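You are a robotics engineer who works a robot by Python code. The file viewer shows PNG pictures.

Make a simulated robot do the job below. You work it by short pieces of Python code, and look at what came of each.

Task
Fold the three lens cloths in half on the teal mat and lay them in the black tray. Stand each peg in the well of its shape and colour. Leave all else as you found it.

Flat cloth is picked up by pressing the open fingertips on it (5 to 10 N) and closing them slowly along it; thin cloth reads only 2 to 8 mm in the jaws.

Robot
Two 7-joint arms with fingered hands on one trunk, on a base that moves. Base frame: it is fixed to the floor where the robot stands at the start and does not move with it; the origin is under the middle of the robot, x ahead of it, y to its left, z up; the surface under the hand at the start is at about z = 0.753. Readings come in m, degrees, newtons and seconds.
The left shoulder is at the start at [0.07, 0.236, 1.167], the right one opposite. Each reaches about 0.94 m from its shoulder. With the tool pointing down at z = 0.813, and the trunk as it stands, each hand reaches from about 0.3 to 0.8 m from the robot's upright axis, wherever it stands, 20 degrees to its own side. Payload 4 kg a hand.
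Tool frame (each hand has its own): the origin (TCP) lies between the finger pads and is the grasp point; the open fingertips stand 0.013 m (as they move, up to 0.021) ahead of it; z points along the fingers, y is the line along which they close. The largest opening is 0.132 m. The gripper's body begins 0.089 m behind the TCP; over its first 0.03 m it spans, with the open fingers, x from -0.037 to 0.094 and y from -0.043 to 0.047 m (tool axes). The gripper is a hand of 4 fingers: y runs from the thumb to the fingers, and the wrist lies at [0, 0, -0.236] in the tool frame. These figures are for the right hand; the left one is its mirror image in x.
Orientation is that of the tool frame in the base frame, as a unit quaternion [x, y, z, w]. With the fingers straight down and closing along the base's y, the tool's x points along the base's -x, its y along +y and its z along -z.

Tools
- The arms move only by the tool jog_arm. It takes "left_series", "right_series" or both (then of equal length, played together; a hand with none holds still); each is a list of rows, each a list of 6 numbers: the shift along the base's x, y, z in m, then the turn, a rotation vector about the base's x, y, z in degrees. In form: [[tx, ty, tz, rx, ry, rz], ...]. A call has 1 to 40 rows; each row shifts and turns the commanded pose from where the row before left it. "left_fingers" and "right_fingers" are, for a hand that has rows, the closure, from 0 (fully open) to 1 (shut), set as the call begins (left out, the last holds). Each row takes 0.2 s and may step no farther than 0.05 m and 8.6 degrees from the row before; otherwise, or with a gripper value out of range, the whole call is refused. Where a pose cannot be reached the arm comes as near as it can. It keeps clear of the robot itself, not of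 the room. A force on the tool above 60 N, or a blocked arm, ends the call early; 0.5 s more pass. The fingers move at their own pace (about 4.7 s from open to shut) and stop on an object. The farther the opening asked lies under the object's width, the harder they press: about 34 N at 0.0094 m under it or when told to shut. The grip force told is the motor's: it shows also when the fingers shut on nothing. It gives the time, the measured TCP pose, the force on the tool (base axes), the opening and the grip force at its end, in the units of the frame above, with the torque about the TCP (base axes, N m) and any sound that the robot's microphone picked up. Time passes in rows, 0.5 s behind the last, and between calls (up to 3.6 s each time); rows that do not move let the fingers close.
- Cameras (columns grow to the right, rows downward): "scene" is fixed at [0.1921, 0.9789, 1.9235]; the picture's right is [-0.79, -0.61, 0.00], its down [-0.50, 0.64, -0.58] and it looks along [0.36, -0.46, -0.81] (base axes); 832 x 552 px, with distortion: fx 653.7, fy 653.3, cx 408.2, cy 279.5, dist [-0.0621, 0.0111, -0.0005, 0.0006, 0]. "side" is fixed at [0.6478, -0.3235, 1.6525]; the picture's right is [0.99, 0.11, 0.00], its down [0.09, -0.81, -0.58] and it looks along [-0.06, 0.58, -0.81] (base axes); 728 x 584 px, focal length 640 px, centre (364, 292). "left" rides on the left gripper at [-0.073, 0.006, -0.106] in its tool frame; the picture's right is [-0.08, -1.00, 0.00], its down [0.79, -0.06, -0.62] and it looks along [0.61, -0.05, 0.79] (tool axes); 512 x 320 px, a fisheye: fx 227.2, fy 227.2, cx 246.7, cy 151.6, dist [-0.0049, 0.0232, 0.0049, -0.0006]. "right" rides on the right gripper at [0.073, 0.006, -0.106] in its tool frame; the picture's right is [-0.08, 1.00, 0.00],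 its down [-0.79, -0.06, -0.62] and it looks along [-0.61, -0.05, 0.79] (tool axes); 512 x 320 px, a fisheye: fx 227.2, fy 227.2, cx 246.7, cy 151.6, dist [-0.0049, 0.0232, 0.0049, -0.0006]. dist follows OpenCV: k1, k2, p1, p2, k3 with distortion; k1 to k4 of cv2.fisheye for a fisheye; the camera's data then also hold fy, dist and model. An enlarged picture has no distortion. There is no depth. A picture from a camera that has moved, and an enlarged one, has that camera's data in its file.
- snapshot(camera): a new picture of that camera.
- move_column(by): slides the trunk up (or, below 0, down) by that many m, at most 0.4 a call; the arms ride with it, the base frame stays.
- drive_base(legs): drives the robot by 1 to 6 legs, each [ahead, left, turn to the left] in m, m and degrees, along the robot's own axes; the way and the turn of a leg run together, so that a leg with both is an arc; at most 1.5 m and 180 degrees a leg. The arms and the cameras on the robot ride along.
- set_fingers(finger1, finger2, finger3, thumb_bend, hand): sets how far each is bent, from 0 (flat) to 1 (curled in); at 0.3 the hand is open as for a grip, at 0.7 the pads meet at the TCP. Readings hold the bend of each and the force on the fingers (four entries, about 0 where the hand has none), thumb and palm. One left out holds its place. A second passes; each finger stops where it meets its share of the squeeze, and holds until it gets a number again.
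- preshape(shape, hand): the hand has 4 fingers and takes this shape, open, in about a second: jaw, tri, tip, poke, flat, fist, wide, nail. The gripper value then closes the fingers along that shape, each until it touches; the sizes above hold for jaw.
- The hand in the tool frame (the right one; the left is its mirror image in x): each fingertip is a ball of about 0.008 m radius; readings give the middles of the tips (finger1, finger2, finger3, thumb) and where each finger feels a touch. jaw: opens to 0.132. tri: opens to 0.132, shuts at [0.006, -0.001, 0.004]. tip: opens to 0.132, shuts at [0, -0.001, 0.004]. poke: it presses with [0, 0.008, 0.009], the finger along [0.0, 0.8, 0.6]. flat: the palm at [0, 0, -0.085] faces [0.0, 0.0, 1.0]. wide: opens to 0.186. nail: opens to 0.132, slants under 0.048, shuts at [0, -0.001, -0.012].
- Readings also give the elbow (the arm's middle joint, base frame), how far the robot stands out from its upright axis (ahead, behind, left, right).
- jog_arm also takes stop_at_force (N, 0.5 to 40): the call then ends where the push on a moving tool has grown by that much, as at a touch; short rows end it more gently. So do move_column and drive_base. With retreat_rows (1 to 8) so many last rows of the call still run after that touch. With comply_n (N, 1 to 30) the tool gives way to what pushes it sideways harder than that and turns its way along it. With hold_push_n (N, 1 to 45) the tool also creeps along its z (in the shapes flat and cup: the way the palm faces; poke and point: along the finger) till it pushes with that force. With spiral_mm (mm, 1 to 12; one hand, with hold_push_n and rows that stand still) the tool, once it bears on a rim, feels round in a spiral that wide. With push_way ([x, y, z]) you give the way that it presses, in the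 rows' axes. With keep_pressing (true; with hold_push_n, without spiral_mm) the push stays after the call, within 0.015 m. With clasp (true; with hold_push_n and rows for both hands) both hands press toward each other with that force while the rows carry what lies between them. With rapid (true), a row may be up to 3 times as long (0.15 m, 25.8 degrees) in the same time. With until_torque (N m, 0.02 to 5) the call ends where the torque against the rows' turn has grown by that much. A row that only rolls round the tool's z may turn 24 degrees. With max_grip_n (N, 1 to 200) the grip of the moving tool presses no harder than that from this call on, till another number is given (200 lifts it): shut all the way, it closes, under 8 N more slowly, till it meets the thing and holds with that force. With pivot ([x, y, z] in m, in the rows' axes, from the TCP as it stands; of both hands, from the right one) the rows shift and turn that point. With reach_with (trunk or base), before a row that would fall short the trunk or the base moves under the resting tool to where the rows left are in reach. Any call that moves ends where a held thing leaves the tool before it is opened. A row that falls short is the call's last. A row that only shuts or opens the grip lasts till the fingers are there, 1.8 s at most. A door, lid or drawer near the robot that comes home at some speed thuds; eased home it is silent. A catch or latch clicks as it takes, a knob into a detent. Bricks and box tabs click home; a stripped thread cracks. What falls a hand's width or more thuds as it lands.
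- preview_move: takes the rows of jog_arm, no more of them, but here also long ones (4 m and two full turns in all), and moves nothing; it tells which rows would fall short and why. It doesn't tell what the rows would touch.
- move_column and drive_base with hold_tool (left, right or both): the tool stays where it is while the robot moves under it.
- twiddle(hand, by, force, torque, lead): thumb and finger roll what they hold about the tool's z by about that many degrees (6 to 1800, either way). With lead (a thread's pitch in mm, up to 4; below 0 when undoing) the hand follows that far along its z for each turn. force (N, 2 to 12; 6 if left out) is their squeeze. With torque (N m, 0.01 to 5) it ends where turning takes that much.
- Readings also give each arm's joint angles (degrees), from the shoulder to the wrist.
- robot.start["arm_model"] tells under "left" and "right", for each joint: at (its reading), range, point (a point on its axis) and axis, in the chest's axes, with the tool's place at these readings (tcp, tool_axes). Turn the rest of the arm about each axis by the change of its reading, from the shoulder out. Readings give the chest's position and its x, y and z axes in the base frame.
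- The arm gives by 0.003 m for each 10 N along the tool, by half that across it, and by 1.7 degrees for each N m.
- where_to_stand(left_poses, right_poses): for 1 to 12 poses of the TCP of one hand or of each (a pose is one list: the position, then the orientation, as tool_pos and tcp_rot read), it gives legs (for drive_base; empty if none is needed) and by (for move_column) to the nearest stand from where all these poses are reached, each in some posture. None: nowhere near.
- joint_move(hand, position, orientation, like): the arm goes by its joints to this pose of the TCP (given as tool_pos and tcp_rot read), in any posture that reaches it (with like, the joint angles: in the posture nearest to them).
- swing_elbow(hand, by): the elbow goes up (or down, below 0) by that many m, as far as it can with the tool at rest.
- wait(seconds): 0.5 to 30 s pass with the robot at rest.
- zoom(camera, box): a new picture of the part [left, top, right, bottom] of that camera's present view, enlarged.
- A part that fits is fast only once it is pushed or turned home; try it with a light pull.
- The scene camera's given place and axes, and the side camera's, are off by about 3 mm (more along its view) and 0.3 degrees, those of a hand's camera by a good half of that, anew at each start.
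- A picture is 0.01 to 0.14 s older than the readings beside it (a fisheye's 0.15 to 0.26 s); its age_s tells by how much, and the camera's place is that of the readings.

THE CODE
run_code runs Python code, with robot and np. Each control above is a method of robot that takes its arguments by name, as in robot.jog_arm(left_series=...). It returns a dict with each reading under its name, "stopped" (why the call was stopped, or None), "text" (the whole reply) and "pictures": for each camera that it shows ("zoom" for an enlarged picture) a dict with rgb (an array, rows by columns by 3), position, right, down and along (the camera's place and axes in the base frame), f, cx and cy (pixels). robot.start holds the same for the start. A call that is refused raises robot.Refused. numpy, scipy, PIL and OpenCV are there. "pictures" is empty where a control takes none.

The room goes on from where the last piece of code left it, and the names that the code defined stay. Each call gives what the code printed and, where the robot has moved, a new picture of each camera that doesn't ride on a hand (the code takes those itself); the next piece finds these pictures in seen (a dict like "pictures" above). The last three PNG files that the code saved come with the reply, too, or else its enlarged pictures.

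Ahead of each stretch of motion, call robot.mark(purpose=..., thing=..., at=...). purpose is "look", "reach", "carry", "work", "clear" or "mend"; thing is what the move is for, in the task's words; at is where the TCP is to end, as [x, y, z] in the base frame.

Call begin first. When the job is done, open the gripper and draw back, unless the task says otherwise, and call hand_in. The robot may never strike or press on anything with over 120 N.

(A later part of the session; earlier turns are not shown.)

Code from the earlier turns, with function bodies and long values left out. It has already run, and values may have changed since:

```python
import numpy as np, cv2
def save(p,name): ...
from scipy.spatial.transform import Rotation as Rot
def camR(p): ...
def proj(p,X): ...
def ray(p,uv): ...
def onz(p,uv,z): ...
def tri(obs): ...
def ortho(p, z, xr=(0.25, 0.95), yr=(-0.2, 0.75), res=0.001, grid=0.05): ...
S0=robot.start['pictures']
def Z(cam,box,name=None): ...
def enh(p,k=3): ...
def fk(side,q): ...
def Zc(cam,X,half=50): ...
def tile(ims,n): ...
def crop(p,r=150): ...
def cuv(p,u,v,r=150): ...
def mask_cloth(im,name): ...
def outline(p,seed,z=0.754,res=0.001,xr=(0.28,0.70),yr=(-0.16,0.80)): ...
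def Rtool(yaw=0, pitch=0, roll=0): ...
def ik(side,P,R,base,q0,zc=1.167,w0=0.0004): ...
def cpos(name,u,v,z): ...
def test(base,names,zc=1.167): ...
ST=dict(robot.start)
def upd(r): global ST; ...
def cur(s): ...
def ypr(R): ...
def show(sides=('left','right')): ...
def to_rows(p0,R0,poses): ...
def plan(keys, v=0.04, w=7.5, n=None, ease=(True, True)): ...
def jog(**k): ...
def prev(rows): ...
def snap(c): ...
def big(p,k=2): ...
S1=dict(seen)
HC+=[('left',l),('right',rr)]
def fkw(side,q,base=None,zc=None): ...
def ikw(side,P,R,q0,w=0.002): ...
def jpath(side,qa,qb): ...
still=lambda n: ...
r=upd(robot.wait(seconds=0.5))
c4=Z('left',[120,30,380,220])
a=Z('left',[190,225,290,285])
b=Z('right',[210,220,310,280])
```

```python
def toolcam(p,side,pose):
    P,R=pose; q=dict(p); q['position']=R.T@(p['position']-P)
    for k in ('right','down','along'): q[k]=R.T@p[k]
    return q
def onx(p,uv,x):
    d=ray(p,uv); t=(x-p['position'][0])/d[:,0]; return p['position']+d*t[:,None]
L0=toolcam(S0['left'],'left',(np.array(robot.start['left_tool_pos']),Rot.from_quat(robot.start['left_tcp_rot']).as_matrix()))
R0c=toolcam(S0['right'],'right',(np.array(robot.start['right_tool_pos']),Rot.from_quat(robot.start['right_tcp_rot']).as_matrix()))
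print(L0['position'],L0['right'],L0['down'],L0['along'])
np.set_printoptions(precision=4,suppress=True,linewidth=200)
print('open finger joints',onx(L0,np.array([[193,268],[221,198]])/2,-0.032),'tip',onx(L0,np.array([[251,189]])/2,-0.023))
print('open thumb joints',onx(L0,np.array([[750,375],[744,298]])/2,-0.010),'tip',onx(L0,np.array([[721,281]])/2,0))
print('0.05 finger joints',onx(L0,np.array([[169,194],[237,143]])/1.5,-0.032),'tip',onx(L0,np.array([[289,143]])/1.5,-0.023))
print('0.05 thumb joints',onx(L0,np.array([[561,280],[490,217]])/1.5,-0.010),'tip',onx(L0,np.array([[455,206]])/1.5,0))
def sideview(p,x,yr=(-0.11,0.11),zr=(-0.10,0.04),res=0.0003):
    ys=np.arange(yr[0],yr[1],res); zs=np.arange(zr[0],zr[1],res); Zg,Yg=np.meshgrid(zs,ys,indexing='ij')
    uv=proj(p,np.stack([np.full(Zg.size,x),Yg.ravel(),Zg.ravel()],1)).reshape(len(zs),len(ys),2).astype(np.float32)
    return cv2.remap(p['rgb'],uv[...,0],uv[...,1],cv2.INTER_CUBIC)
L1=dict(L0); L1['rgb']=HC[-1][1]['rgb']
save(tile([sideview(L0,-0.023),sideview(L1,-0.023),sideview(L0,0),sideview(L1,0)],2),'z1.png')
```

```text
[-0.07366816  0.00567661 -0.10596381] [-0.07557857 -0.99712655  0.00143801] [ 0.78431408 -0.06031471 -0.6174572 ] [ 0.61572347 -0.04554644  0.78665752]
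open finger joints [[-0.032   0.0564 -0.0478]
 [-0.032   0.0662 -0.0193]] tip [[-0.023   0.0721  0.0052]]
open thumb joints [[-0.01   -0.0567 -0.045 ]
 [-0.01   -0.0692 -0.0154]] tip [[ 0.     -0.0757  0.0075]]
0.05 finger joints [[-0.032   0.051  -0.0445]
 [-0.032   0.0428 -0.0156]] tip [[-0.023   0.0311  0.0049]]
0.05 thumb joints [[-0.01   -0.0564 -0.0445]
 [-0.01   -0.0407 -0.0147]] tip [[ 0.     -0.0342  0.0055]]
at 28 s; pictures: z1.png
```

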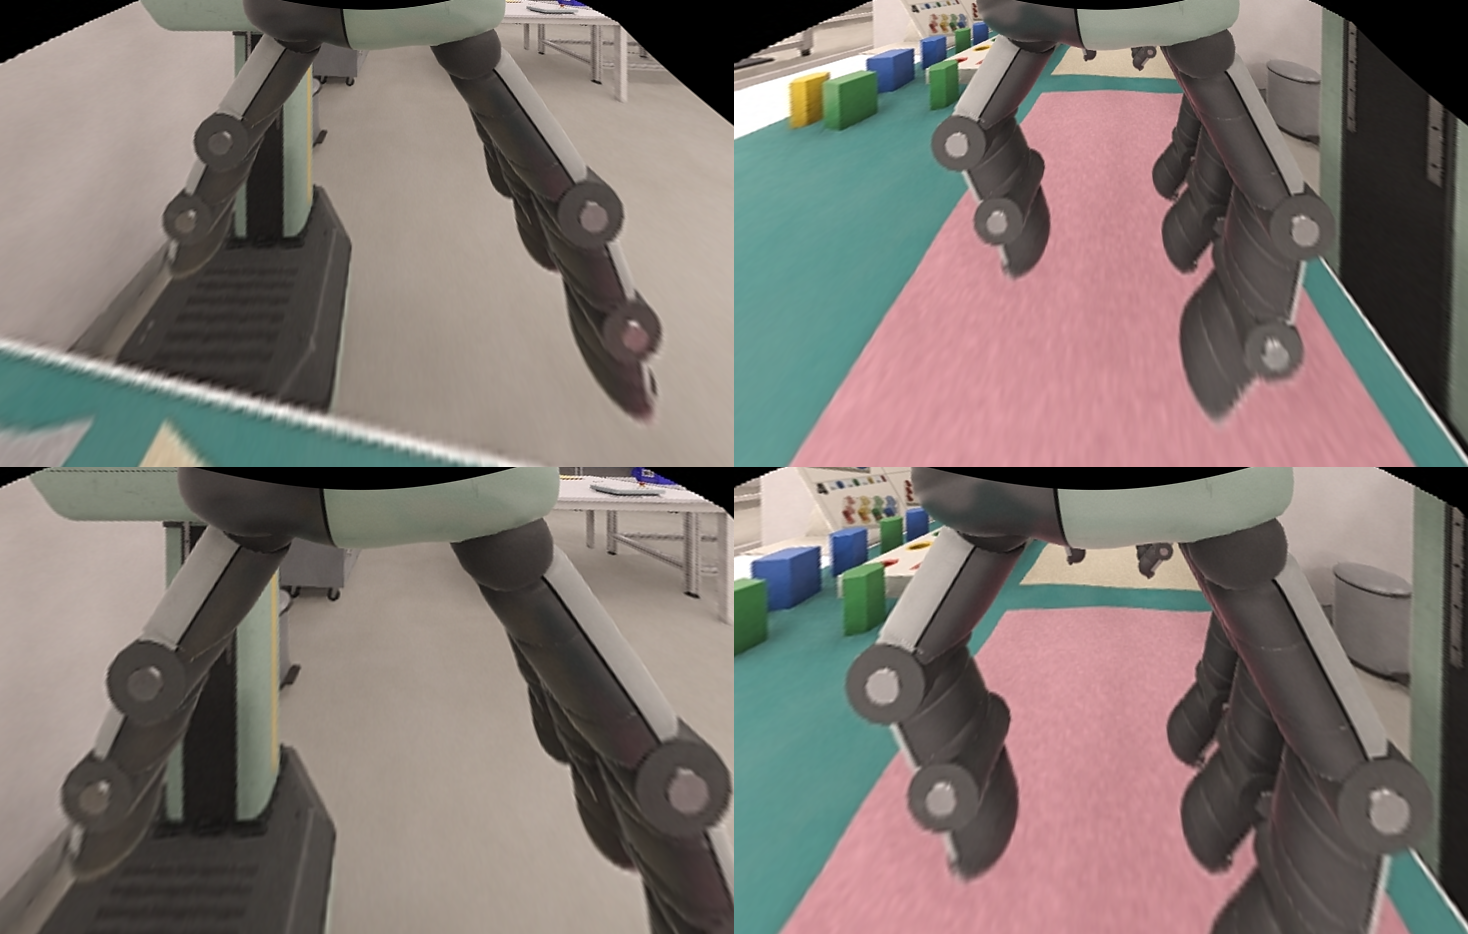

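```python
robot.mark(purpose='mend',thing='pink lens cloth: pinch again with fully open fingers',at=[0.533,0.693,0.771])
Rq=Rtool(-6,-0.2)
rows=plan({'left':[([0.5335,0.693,0.781],Rq)],'right':[([0.5145,0.529,0.777],Rq)]},v=0.01)
n=len(rows['left_series'])
rows={k:v+still(24-n) for k,v in rows.items()}
jog(**rows,left_fingers=0,right_fingers=0); show()
r=jog(left_series=[[0,0,-0.004,0,0,0]]*2+still(5),right_series=[[0,0,-0.004,0,0,0]]*2+still(5),hold_push_n=6); show(); print(ST['left_moment'],ST['right_moment']); print(r['text'])
l=snap('left'); rr=snap('right'); save(tile([big(l,1.5),big(rr,1.5)],1),'z1.png')
```

```text
t 33.2 stopped None base [0.0655, 0.5123, -0.7] chest [0.0732, 0.5138, 1.1666]
  left [0.5315 0.6931 0.778 ] ypr [-6.1 -0.3 -0. ] F [0.1, 0.0, 0.2] gap 0.1316 grip 0.0 ff [0.1, 0.0, 0.0, 0.0, 0.0, 0.0] q [100.9, 36.7, -118.7, 113.4, -66.4, -0.4, -21.4]
  right [0.514  0.529  0.7755] ypr [-5.7 -0.4  0.2] F [-0.2, 0.0, 0.1] gap 0.1305 grip 0.1 ff [0.0, 0.0, 0.1, 0.0, 0.1, 0.1] q [110.3, -1.2, -128.9, 103.3, -47.4, 11.7, 17.2]
t 35.1 stopped None base [0.0655, 0.5123, -0.7] chest [0.0722, 0.5133, 1.1665]
  left [0.5321 0.6932 0.77  ] ypr [-6. -0.  0.] F [-1.0, 0.8, 5.1] gap 0.1313 grip 0.1 ff [0.0, 0.0, 0.0, 0.0, 0.0, 0.0] q [99.8, 36.6, -118.9, 112.9, -65.8, -1.5, -21.8]
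  right [0.5133 0.529  0.7651] ypr [-5.7 -0.4  0.2] F [0.2, -1.0, 6.3] gap 0.1316 grip 0.1 ff [0.0, 0.1, 0.0, 0.0, 0.1, 0.0] q [108.9, -1.5, -129.5, 102.4, -47.1, 10.9, 16.7]
[-0.02, -0.27, 0.04] [-0.01, 0.06, 0.11]
clock: 35.1
left_tool_pos: [0.5321, 0.6932, 0.77]
left_tcp_rot: [-0.669, 0.743, 0.0, 0.0]
left_force: [-1.0, 0.8, 5.1]
left_mean force: [-1.49, 1.27, 7.5]
left_moment: [-0.02, -0.27, 0.04]
left_finger_gap: 0.1313
left_gripper_force: 0.1
left_shape: jaw
left_bend: [0.3, 0.3, 0.3, 0.3]
left_finger forces: [0.0, 0.0, 0.0, 0.0, 0.0, 0.0]
left_fingertips: [[-0.0226, 0.0749, 0.0053], [-0.0001, 0.0738, 0.0043], [0.0232, 0.0739, 0.0046], [0.0, -0.0762, 0.0039]]
left_joint angles: [99.8, 36.6, -118.9, 112.9, -65.8, -1.5, -21.8]
left_elbow: [0.4339, 0.931, 1.2019]
right_tool_pos: [0.5133, 0.529, 0.7651]
right_tcp_rot: [-0.671, 0.741, 0.004, -0.001]
right_force: [0.2, -1.0, 6.3]
right_mean force: [-0.2, -1.09, 6.87]
right_moment: [-0.01, 0.06, 0.11]
right_finger_gap: 0.1316
right_gripper_force: 0.1
right_shape: jaw
right_bend: [0.3, 0.29, 0.3, 0.29]
right_finger forces: [0.0, 0.1, 0.0, 0.0, 0.1, 0.0]
right_fingertips: [[0.0233, 0.0732, 0.005], [-0.0002, 0.0748, 0.0046], [-0.0229, 0.0744, 0.0044], [0.0002, -0.0757, 0.0026]]
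right_joint angles: [108.9, -1.5, -129.5, 102.4, -47.1, 10.9, 16.7]
right_elbow: [0.4719, 0.308, 1.26]
left joints allow a turn about the tool's z of: [150.0, -200.0]
right joints allow a turn about the tool's z of: [170.0, -200.0]
trunk travel left (down, up): [-0.646, 0.294]
robot x, y, heading: [0.0655, 0.5123, -0.7]
stands out: [0.55, 0.29, 0.5, 0.3]
chest position: [0.0722, 0.5133, 1.1665]
chest axes: [[1.0, -0.0051, -0.0028], [0.0051, 1.0, -0.0008], [0.0028, 0.0008, 1.0]]
at 35 s; pictures: scene, side, z1.png
```

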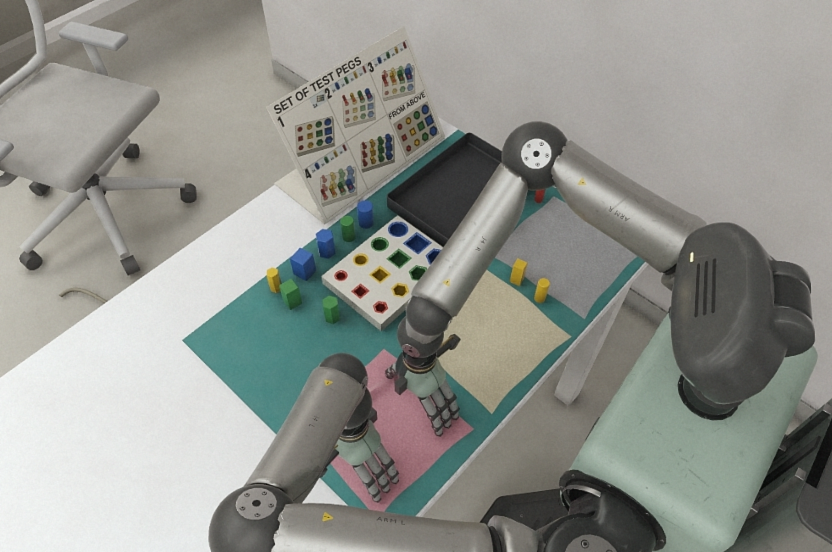

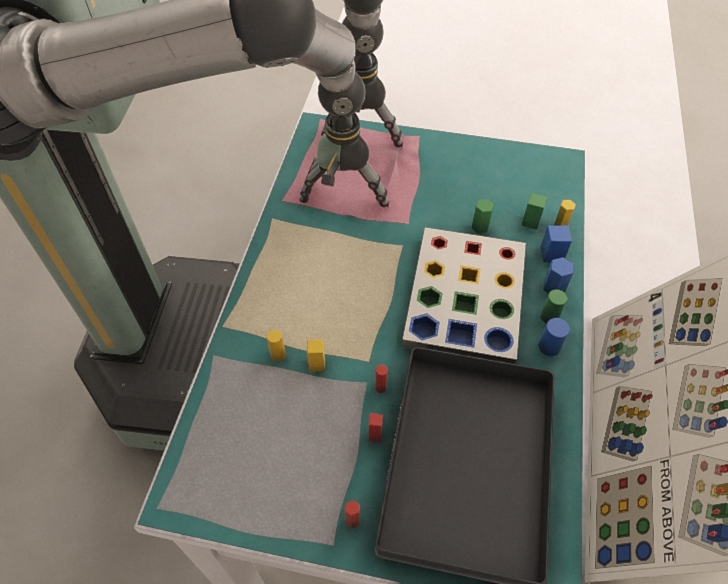

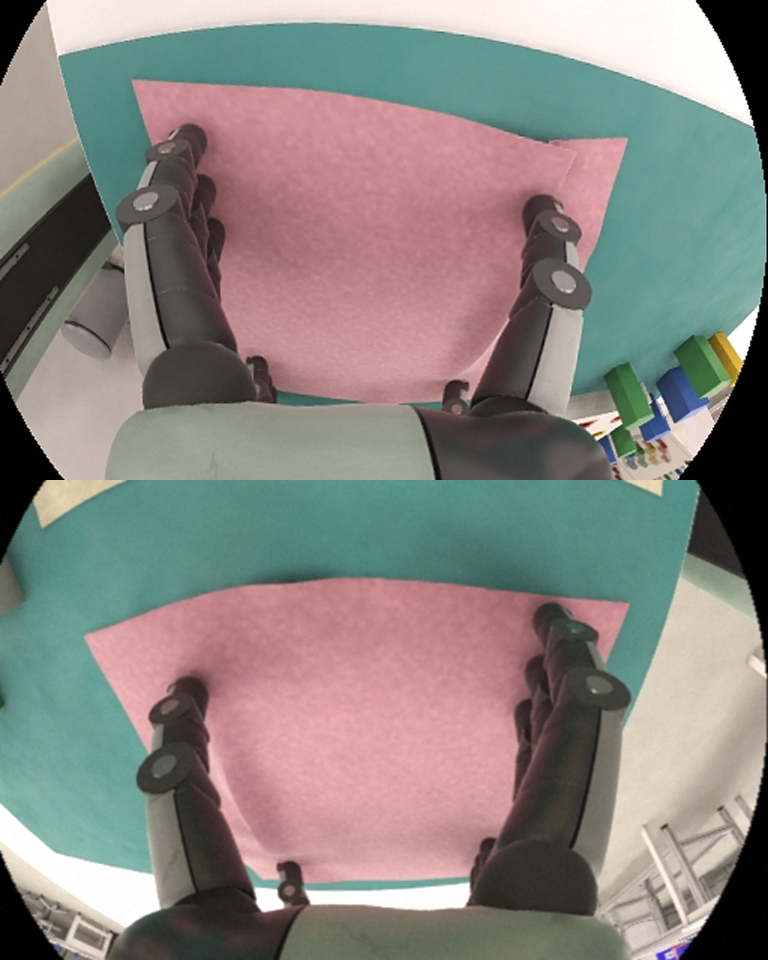

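```python
a=Z('side',[270,110,430,230],'z1.png')
save(tile([ortho(p,z,(0.35,0.70),(0.44,0.80),0.0007) for p,z in ((l,0.757),(rr,0.753),(seen['side'],0.754),(S1['side'],0.754))],2),'z2.png')
b=Z('left',[300,60,440,200]); c4=Z('right',[90,120,250,280]); save(tile([b['rgb'],c4['rgb']],2),'z3.png')
```

```text
at 35 s; pictures: z1.png, z2.png, z3.png
```

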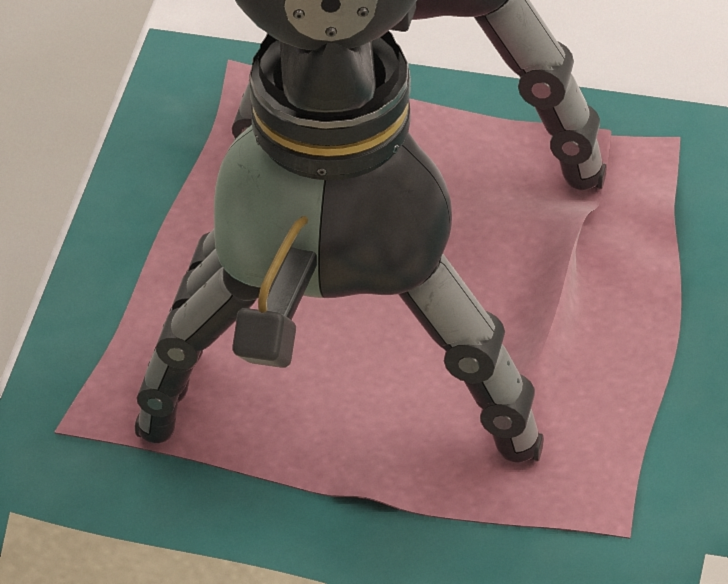

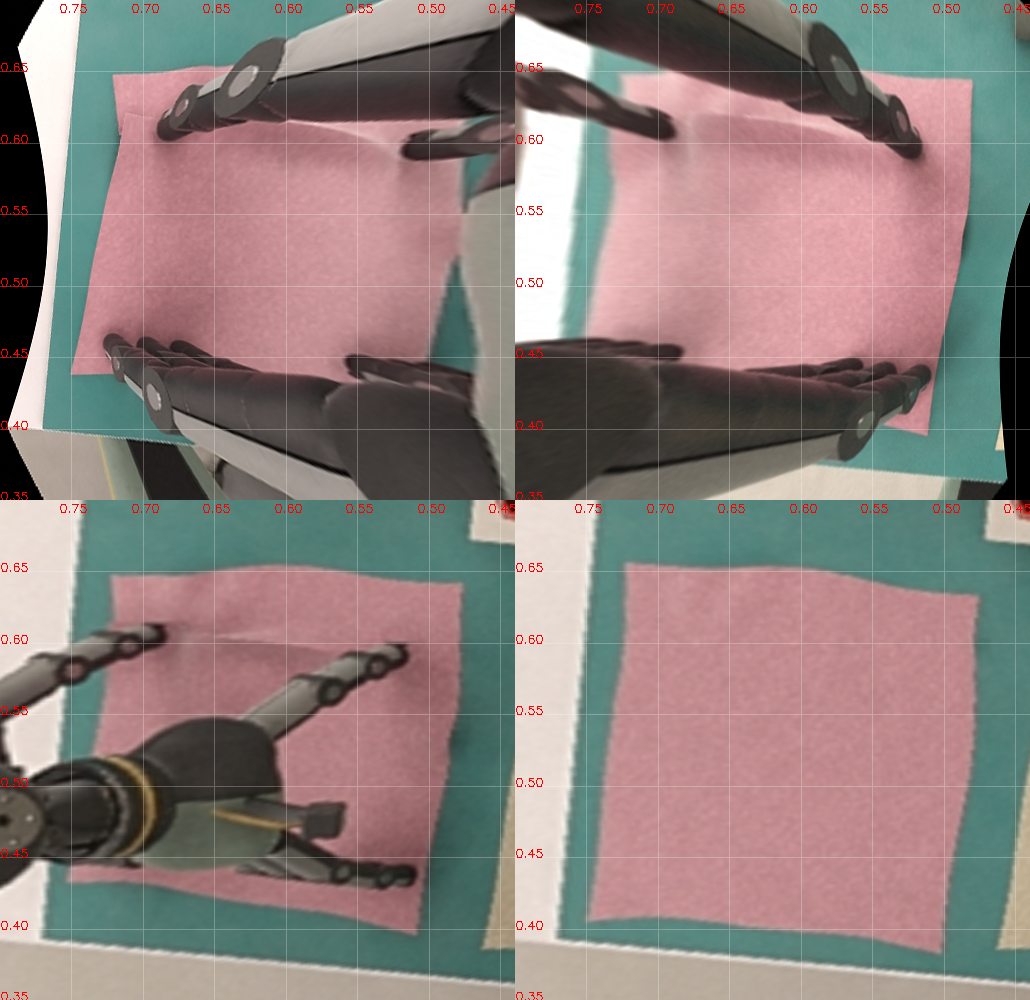

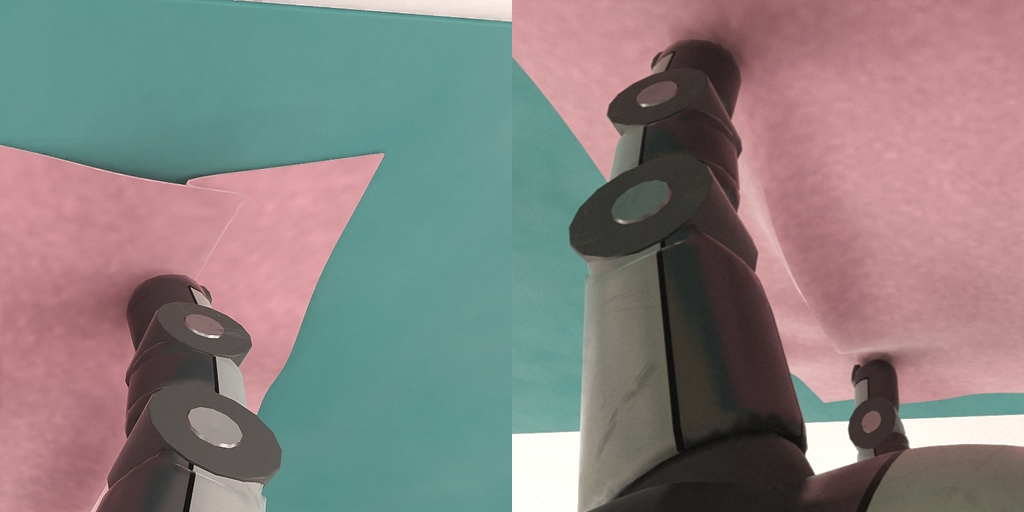

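```python
robot.mark(purpose='mend',thing='pink lens cloth: draw the pleat out',at=[0.499,0.696,0.773])
rw=[[0,0,0.0016,0,-1.3,0]]*2+[[-0.0041,0.0004,0,0,0,0]]*8
r=jog(left_series=rw,hold_push_n=5); show(); print(ST['left_moment'],ST['right_moment'])
l=snap('left'); rr=snap('right'); save(tile([big(l,1.5),big(rr,1.5)],1),'z1.png')
a=Z('side',[270,110,430,230],'z2.png')
save(tile([ortho(p,z,(0.35,0.70),(0.44,0.80),0.0007) for p,z in ((l,0.757),(rr,0.753),(snap('side'),0.754),(S1['side'],0.754))],2),'z3.png')
```

```text
t 37.6 stopped None base [0.0656, 0.5123, -0.7] chest [0.0728, 0.5133, 1.1667]
  left [0.4995 0.6961 0.7717] ypr [-5.9  1.5  0.3] F [3.1, -0.6, 5.6] gap 0.1319 grip 0.0 ff [0.0, 0.3, 0.0, 0.0, 0.0, 0.0] q [99.9, 39.3, -118.9, 121.0, -66.5, -6.4, -16.9]
  right [0.5139 0.5292 0.7653] ypr [-5.7 -0.4  0.2] F [0.7, -1.1, 6.0] gap 0.1313 grip 0.0 ff [0.0, 0.0, 0.1, 0.1, 0.0, 0.0] q [109.0, -1.6, -129.5, 102.3, -47.1, 10.9, 16.7]
[0.02, 0.37, 0.01] [0.02, 0.06, 0.06]
at 38 s; pictures: scene, side, z1.png, z2.png, z3.png
```

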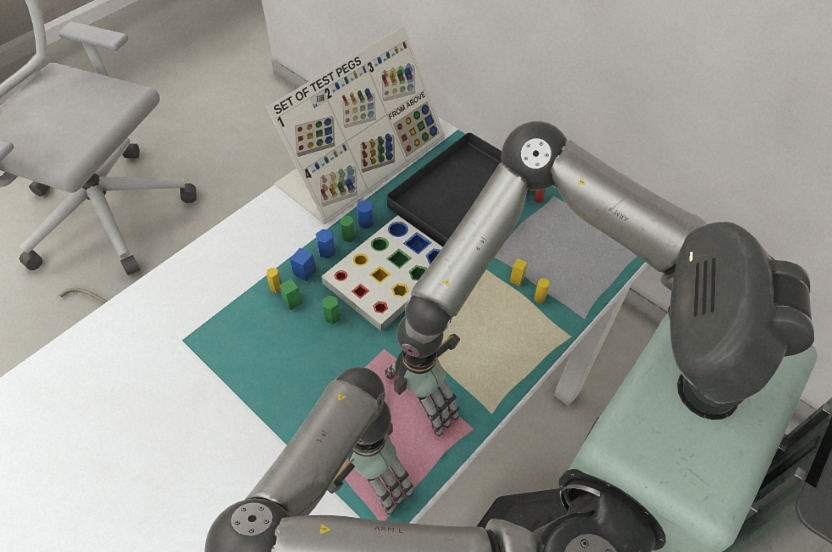

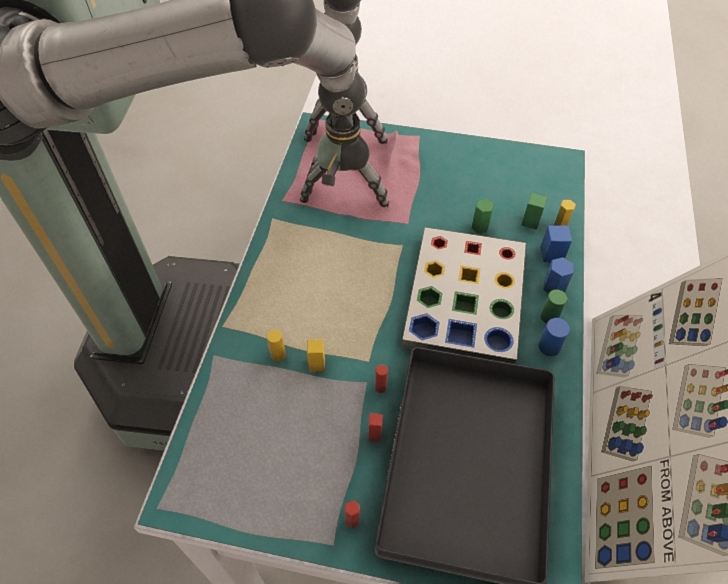

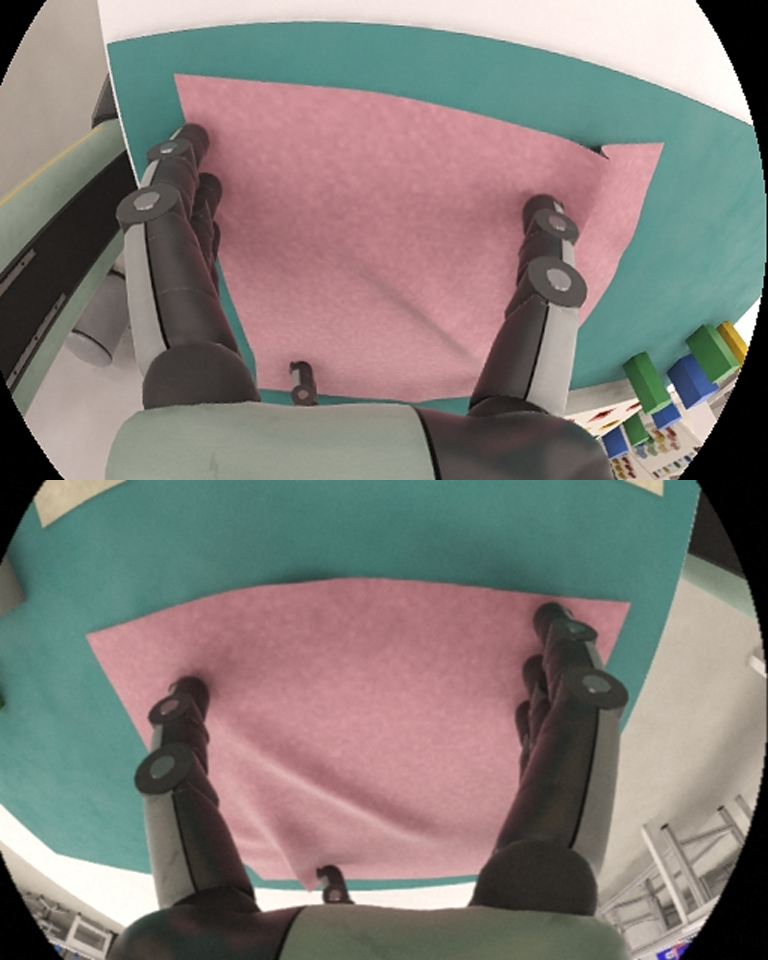

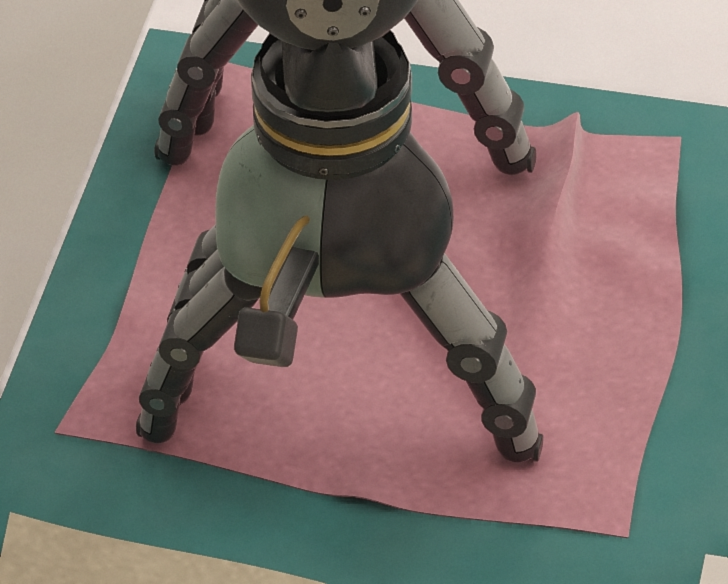

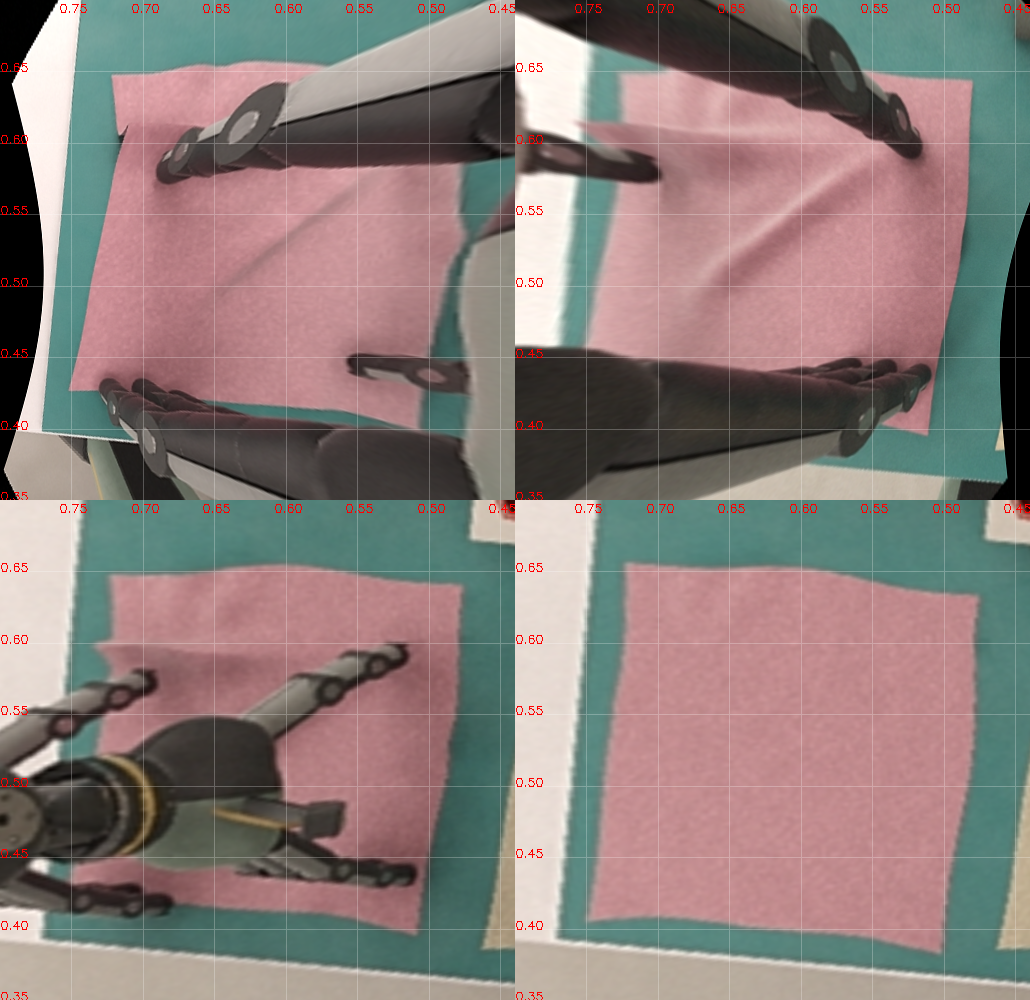

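```python
robot.mark(purpose='reach',thing='pink lens cloth',at=[0.540,0.693,0.770])
Rl=Rtool(-6,0.0); Rr=Rtool(-6,-0.3)
jog(**plan({'left':[([0.502,0.696,0.793],Rl),([0.5405,0.693,0.795],Rl),([0.5405,0.693,0.774],Rl)],'right':[([0.514,0.529,0.778],Rr),([0.524,0.533,0.780],Rr),([0.524,0.533,0.769],Rr)]},v=0.015)); show()
r=jog(left_series=still(4),right_series=still(4),hold_push_n=6); show(); print(ST['left_moment'],ST['right_moment'])
robot.mark(purpose='work',thing='pink lens cloth: pinch up its middle line',at=[0.540,0.693,0.770])
r=jog(left_series=still(8),right_series=still(8),hold_push_n=6,left_fingers=0.3,right_fingers=0.3); show(); print(ST['left_moment'],ST['right_moment'],ST['left_fingertips'],ST['right_fingertips'])
def look2(xr=(0.35,0.70),yr=(0.44,0.80)):
    global l,rr
    l=snap('left'); rr=snap('right'); save(tile([big(l,1.5),big(rr,1.5)],1),'z1.png')
    save(tile([ortho(p,z,xr,yr,0.0007) for p,z in ((l,0.757),(rr,0.753),(snap('side'),0.754),(snap('scene'),0.754))],2),'z3.png')
look2(); a=Z('side',[270,110,430,230],'z2.png')
```

```text
t 39.6 stopped None base [0.0656, 0.5123, -0.7] chest [0.0734, 0.5137, 1.1666]
  left [0.5402 0.6938 0.7728] ypr [-5.9  0.6 -0.2] F [0.1, 0.1, 0.1] gap 0.1319 grip 0.0 ff [0.0, 0.0, 0.0, 0.0, 0.1, 0.1] q [99.2, 37.1, -117.5, 112.2, -66.6, -2.0, -22.6]
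  right [0.5235 0.5334 0.7674] ypr [-6.2 -0.2 -0.2] F [-0.2, -0.2, 0.2] gap 0.1316 grip 0.1 ff [0.0, 0.0, 0.0, 0.1, 0.0, 0.0] q [108.8, -2.4, -129.2, 100.2, -48.1, 12.1, 16.3]
t 40.9 stopped None base [0.0656, 0.5123, -0.7] chest [0.0729, 0.5135, 1.1665]
  left [0.5401 0.6939 0.7697] ypr [-6.   0.1 -0.2] F [1.1, 0.4, 5.7] gap 0.1319 grip 0.1 ff [0.0, 0.0, 0.0, 0.1, 0.0, 0.1] q [98.8, 36.9, -117.5, 111.4, -66.5, -1.5, -23.2]
  right [0.5242 0.533  0.765 ] ypr [-6.2 -0.4 -0.3] F [0.7, 0.0, 4.5] gap 0.1295 grip 0.0 ff [0.0, 0.0, 0.0, 0.0, 0.0, 0.0] q [108.4, -2.4, -129.4, 99.7, -47.9, 12.2, 15.9]
[0.04, 0.25, -0.02] [0.02, 0.19, -0.01]
t 43.9 stopped None base [0.0655, 0.5123, -0.7] chest [0.0713, 0.5136, 1.1667]
  left [0.5382 0.6939 0.7714] ypr [-6.   0.  -0.2] F [-2.9, 0.6, 6.4] gap 0.0329 grip 1.1 ff [0.0, 0.1, 0.0, 0.0, 0.0, 0.0] q [98.9, 36.9, -117.4, 111.5, -66.8, -1.3, -23.1]
  right [0.5219 0.5334 0.7666] ypr [-6.1 -0.4 -0.1] F [-3.1, 0.4, 6.9] gap 0.0357 grip 1.1 ff [0.1, 0.1, 0.0, 0.0, 0.0, 0.0] q [108.5, -2.3, -129.2, 99.8, -48.0, 12.3, 15.9]
[0.06, 0.15, -0.01] [0.04, 0.17, -0.01] [[-0.0228, 0.0201, 0.0044], [0.0011, 0.0243, 0.0048], [0.023, 0.0193, 0.0055], [0.0001, -0.0297, 0.0036]] [[0.0238, 0.0226, 0.0053], [0.0004, 0.0216, 0.0047], [-0.0227, 0.0214, 0.0057], [0.0001, -0.0294, 0.0023]]
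at 44 s; pictures: scene, side, z1.png, z3.png, z2.png
```

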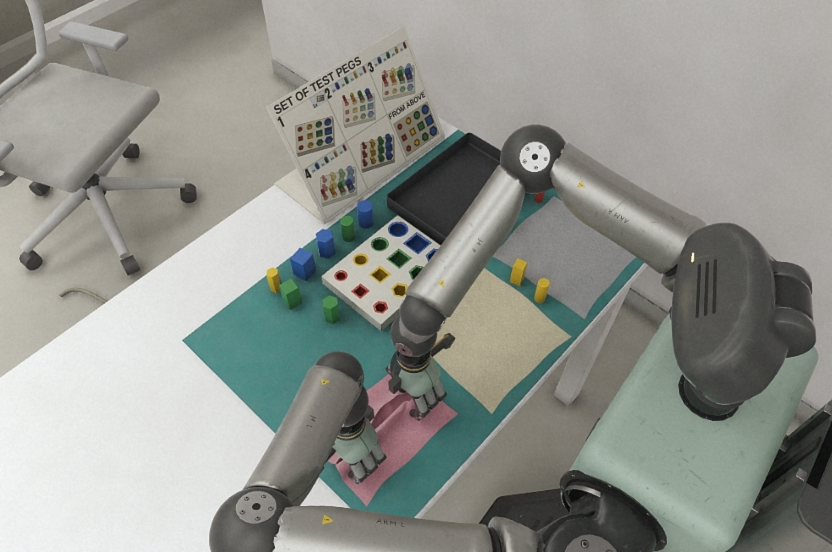

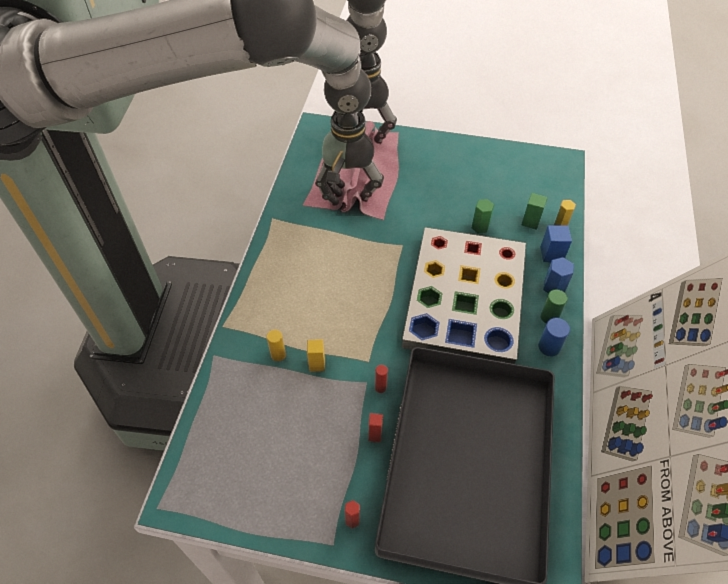

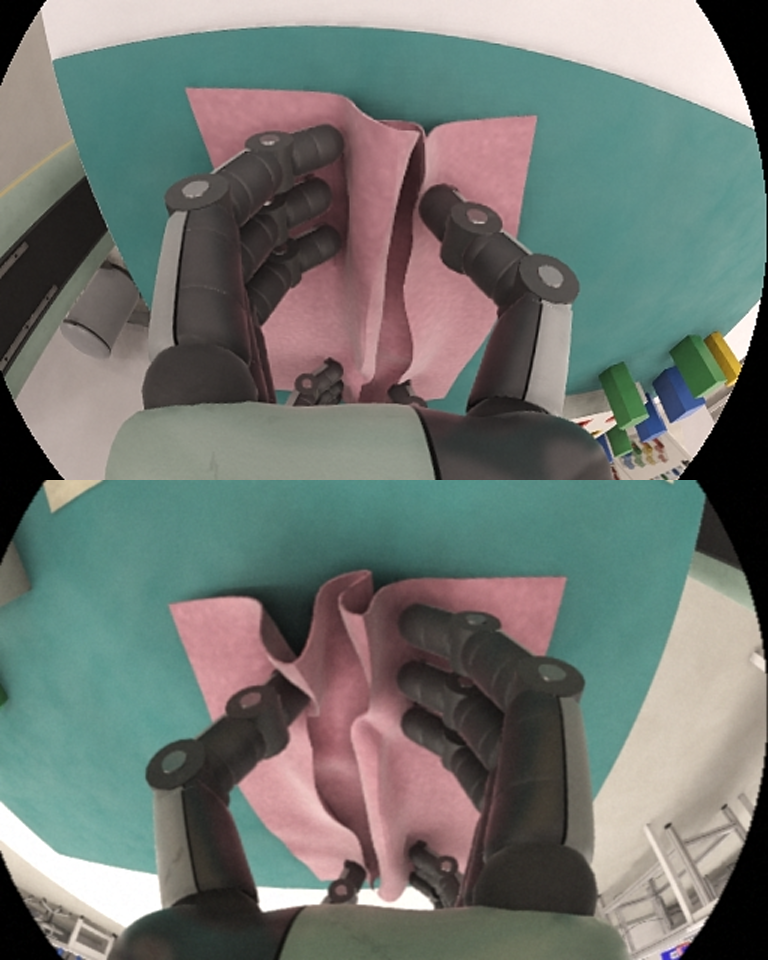

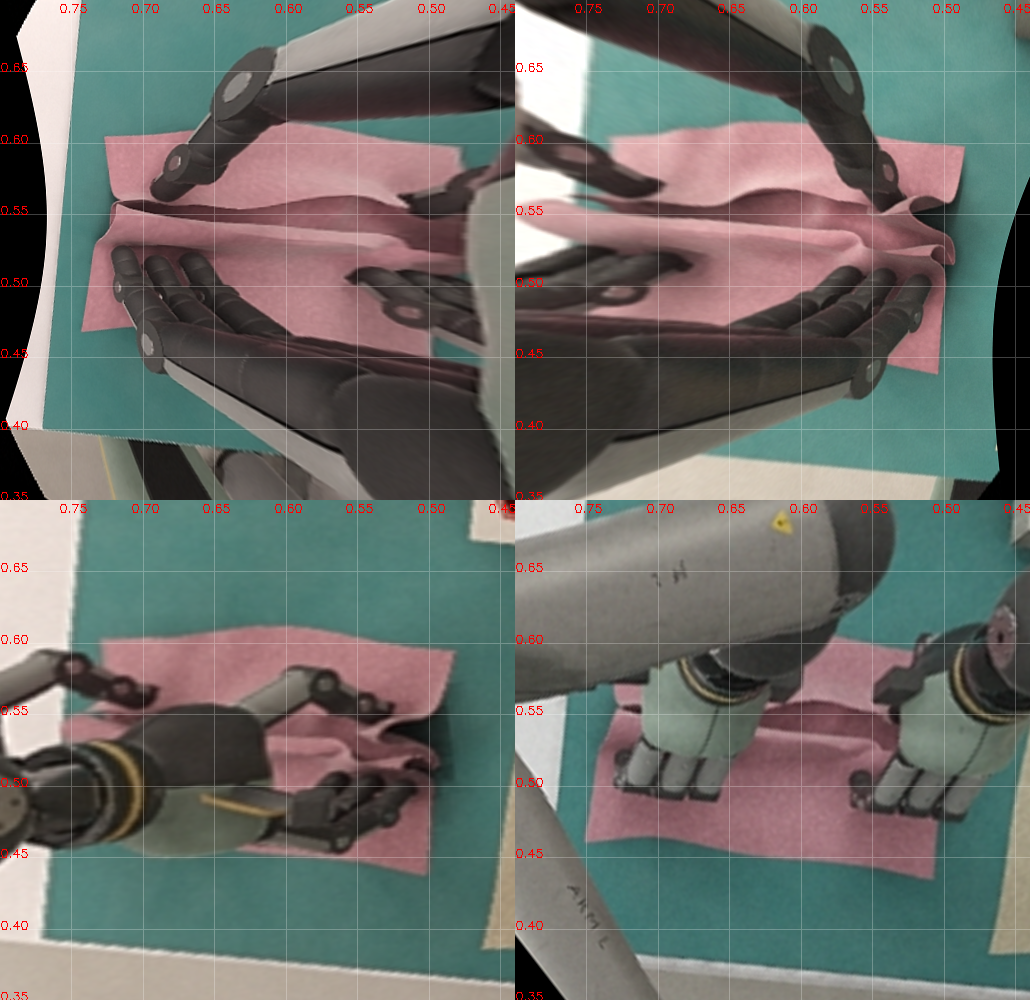

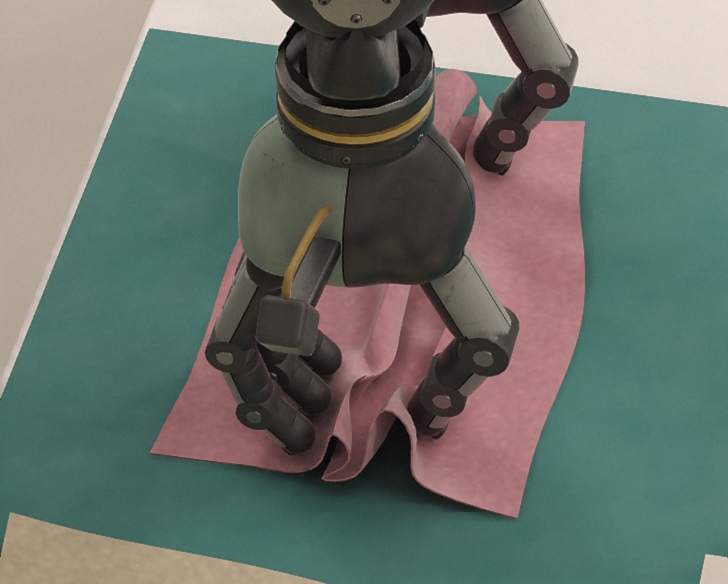

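```python
robot.mark(purpose='mend',thing='pink lens cloth: spread the double ridge',at=[0.539,0.694,0.771])
r=jog(left_series=still(13),right_series=still(13),hold_push_n=4,left_fingers=0.22,right_fingers=0.22); show(); print(ST['left_moment'],ST['right_moment'],ST['left_fingertips'],ST['right_fingertips'])
look2(); a=Z('side',[270,110,430,230],'z2.png')
```

```text
t 47.8 stopped None base [0.0655, 0.5123, -0.7] chest [0.0727, 0.5132, 1.1666]
  left [0.539  0.6931 0.7713] ypr [-5.9  0.1 -0.4] F [-1.1, -0.8, 3.2] gap 0.0941 grip 0.8 ff [0.1, 0.0, 0.0, 0.0, 0.1, 0.0] q [98.9, 37.0, -117.3, 111.6, -66.7, -1.4, -23.0]
  right [0.5236 0.5327 0.766 ] ypr [-6.2 -0.3 -0.3] F [-0.1, -0.1, 3.4] gap 0.105 grip 0.0 ff [0.0, 0.1, 0.0, 0.1, 0.0, 0.0] q [108.5, -2.3, -129.2, 99.8, -48.2, 12.2, 16.0]
[-0.06, 0.15, 0.05] [-0.03, 0.07, 0.0] [[-0.0231, 0.0561, 0.005], [0.0, 0.0538, 0.0055], [0.0231, 0.0566, 0.0065], [-0.0003, -0.0543, 0.0041]] [[0.0236, 0.0595, 0.0051], [0.0002, 0.0598, 0.004], [-0.0224, 0.0612, 0.0045], [-0.0002, -0.0612, 0.0039]]
at 48 s; pictures: scene, side, z1.png, z3.png, z2.png
```

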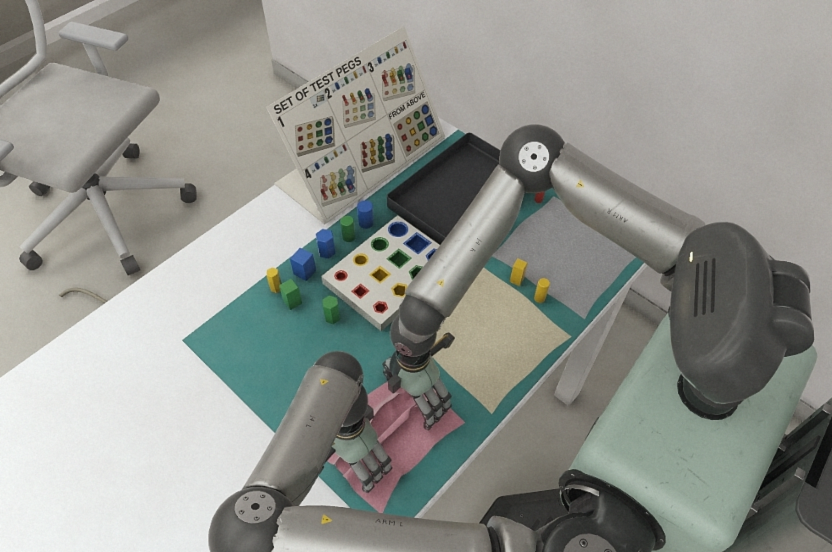

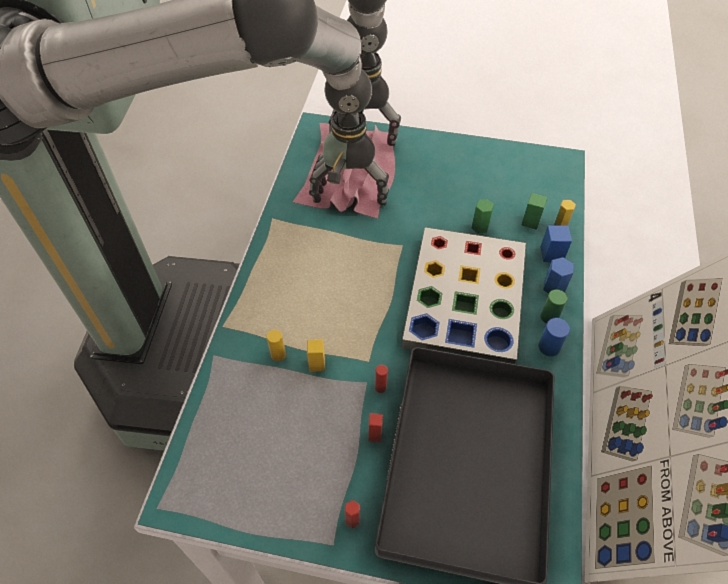

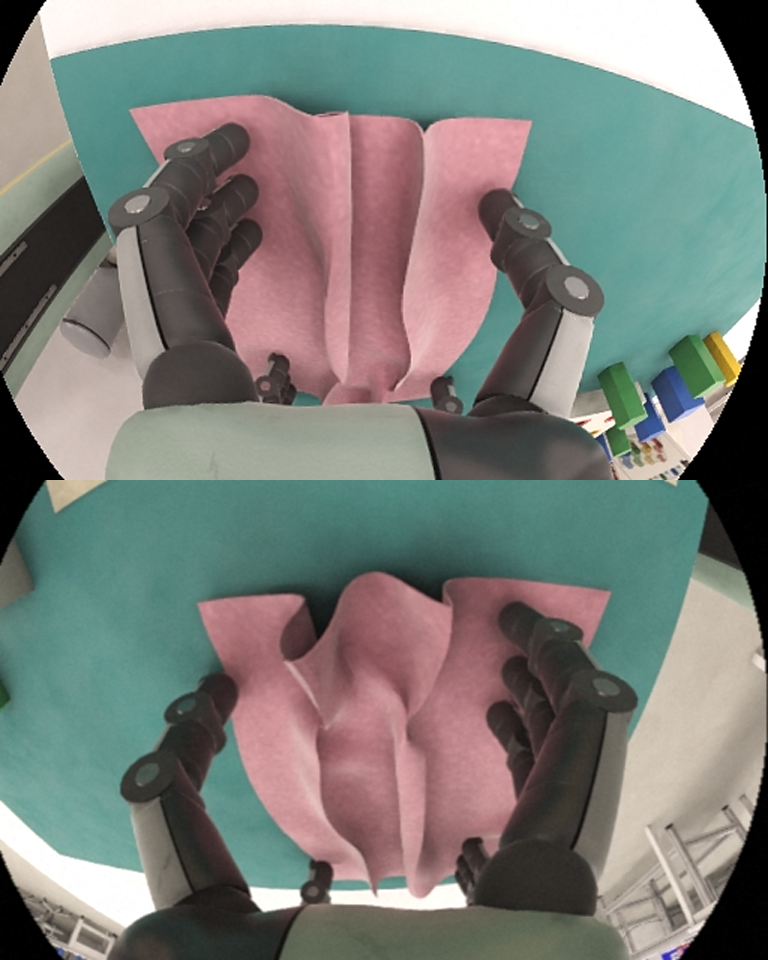

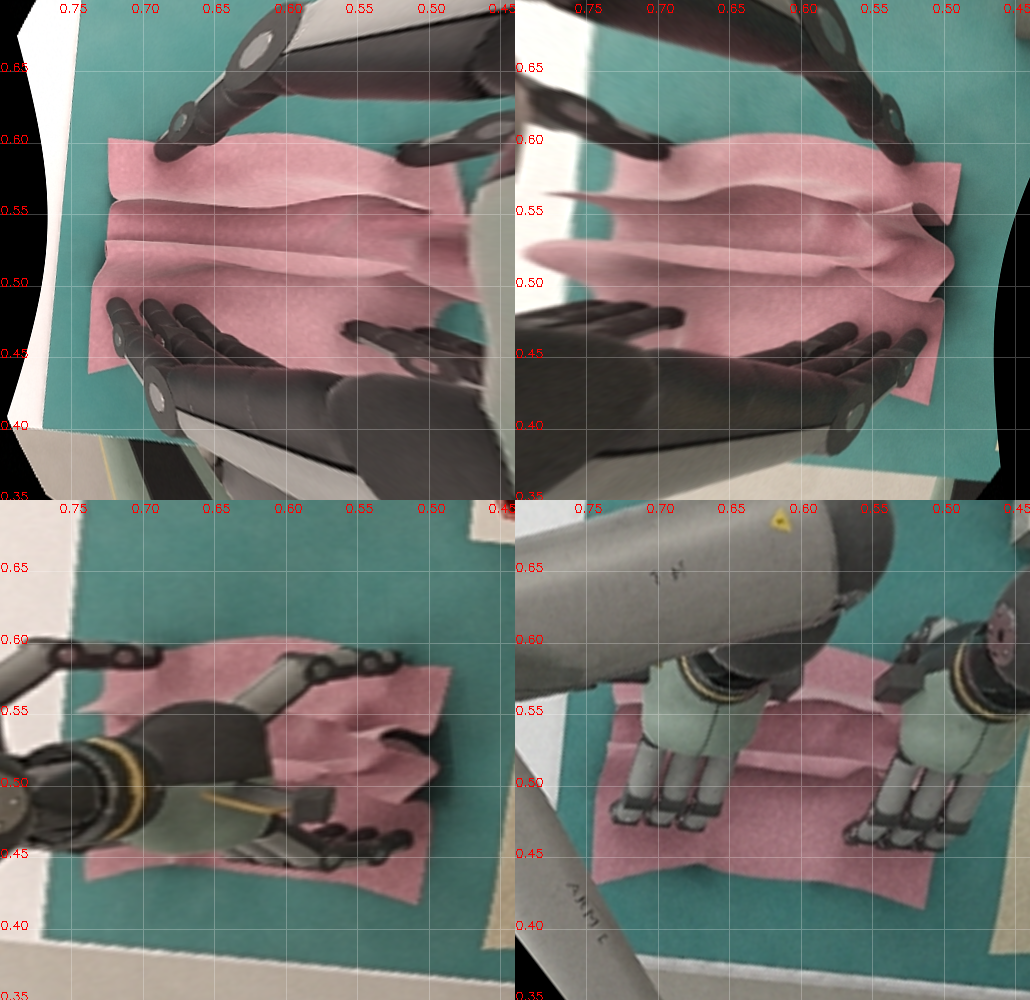

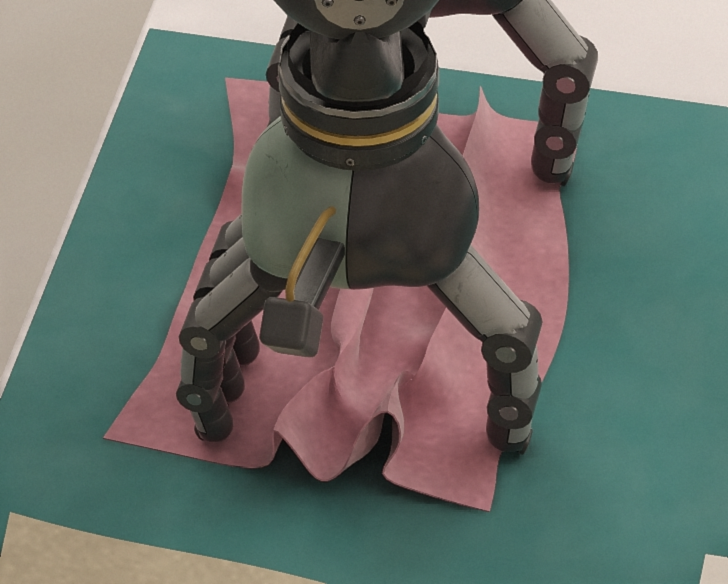

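```python
robot.mark(purpose='mend',thing='pink lens cloth: stroke the far ridge flat',at=[0.549,0.688,0.773])
Rl=Rtool(-6,-2.0); Rr=Rtool(-6,-2.3)
jog(**plan({'left':[([0.536,0.693,0.786],Rl),([0.502,0.695,0.788],Rl),([0.502,0.695,0.775],Rl)],'right':[([0.521,0.533,0.781],Rr),([0.492,0.540,0.783],Rr),([0.492,0.540,0.770],Rr)]},v=0.009),left_fingers=0,right_fingers=0); show()
rw=still(3)+[[0.005,-0.0005,0,0,0,0]]*10
r=jog(left_series=rw,right_series=rw,hold_push_n=6); show(); print(ST['left_moment'],ST['right_moment'])
look2(); a=Z('side',[270,110,430,230],'z2.png')
```

```text
t 50.0 stopped None base [0.0656, 0.5123, -0.7] chest [0.0732, 0.5138, 1.1665]
  left [0.503  0.696  0.7734] ypr [-6.3 -1.6  0.2] F [0.1, 0.1, 0.2] gap 0.1313 grip 0.0 ff [0.0, 0.0, 0.0, 0.0, 0.0, 0.0] q [98.7, 38.6, -116.7, 117.8, -68.8, -2.4, -19.2]
  right [0.4923 0.5405 0.7692] ypr [-6.2 -1.7  0.2] F [0.1, 0.0, 0.1] gap 0.1316 grip 0.0 ff [0.0, 0.1, 0.0, 0.0, 0.0, 0.0] q [108.3, -1.9, -126.8, 104.1, -49.1, 10.8, 19.3]
t 53.1 stopped None base [0.0654, 0.5123, -0.7] chest [0.0706, 0.5134, 1.1665]
  left [0.5526 0.6901 0.7703] ypr [-6.3 -0.7  0.2] F [-3.0, 0.8, 6.4] gap 0.1309 grip 0.2 ff [0.0, 0.0, 0.1, 0.1, 0.5, 0.0] q [97.6, 35.0, -116.0, 107.1, -68.0, 0.3, -25.5]
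  right [0.5405 0.5357 0.7656] ypr [-6.1 -1.1  0.2] F [-0.7, 0.8, -2.8] gap 0.1316 grip 0.1 ff [0.0, 0.0, 0.0, 0.0, 1.5, 0.0] q [107.0, -2.1, -129.0, 95.3, -48.8, 14.5, 12.3]
[-0.06, -0.44, 0.02] [-0.11, -1.34, -0.08]
at 53 s; pictures: scene, side, z1.png, z3.png, z2.png
```

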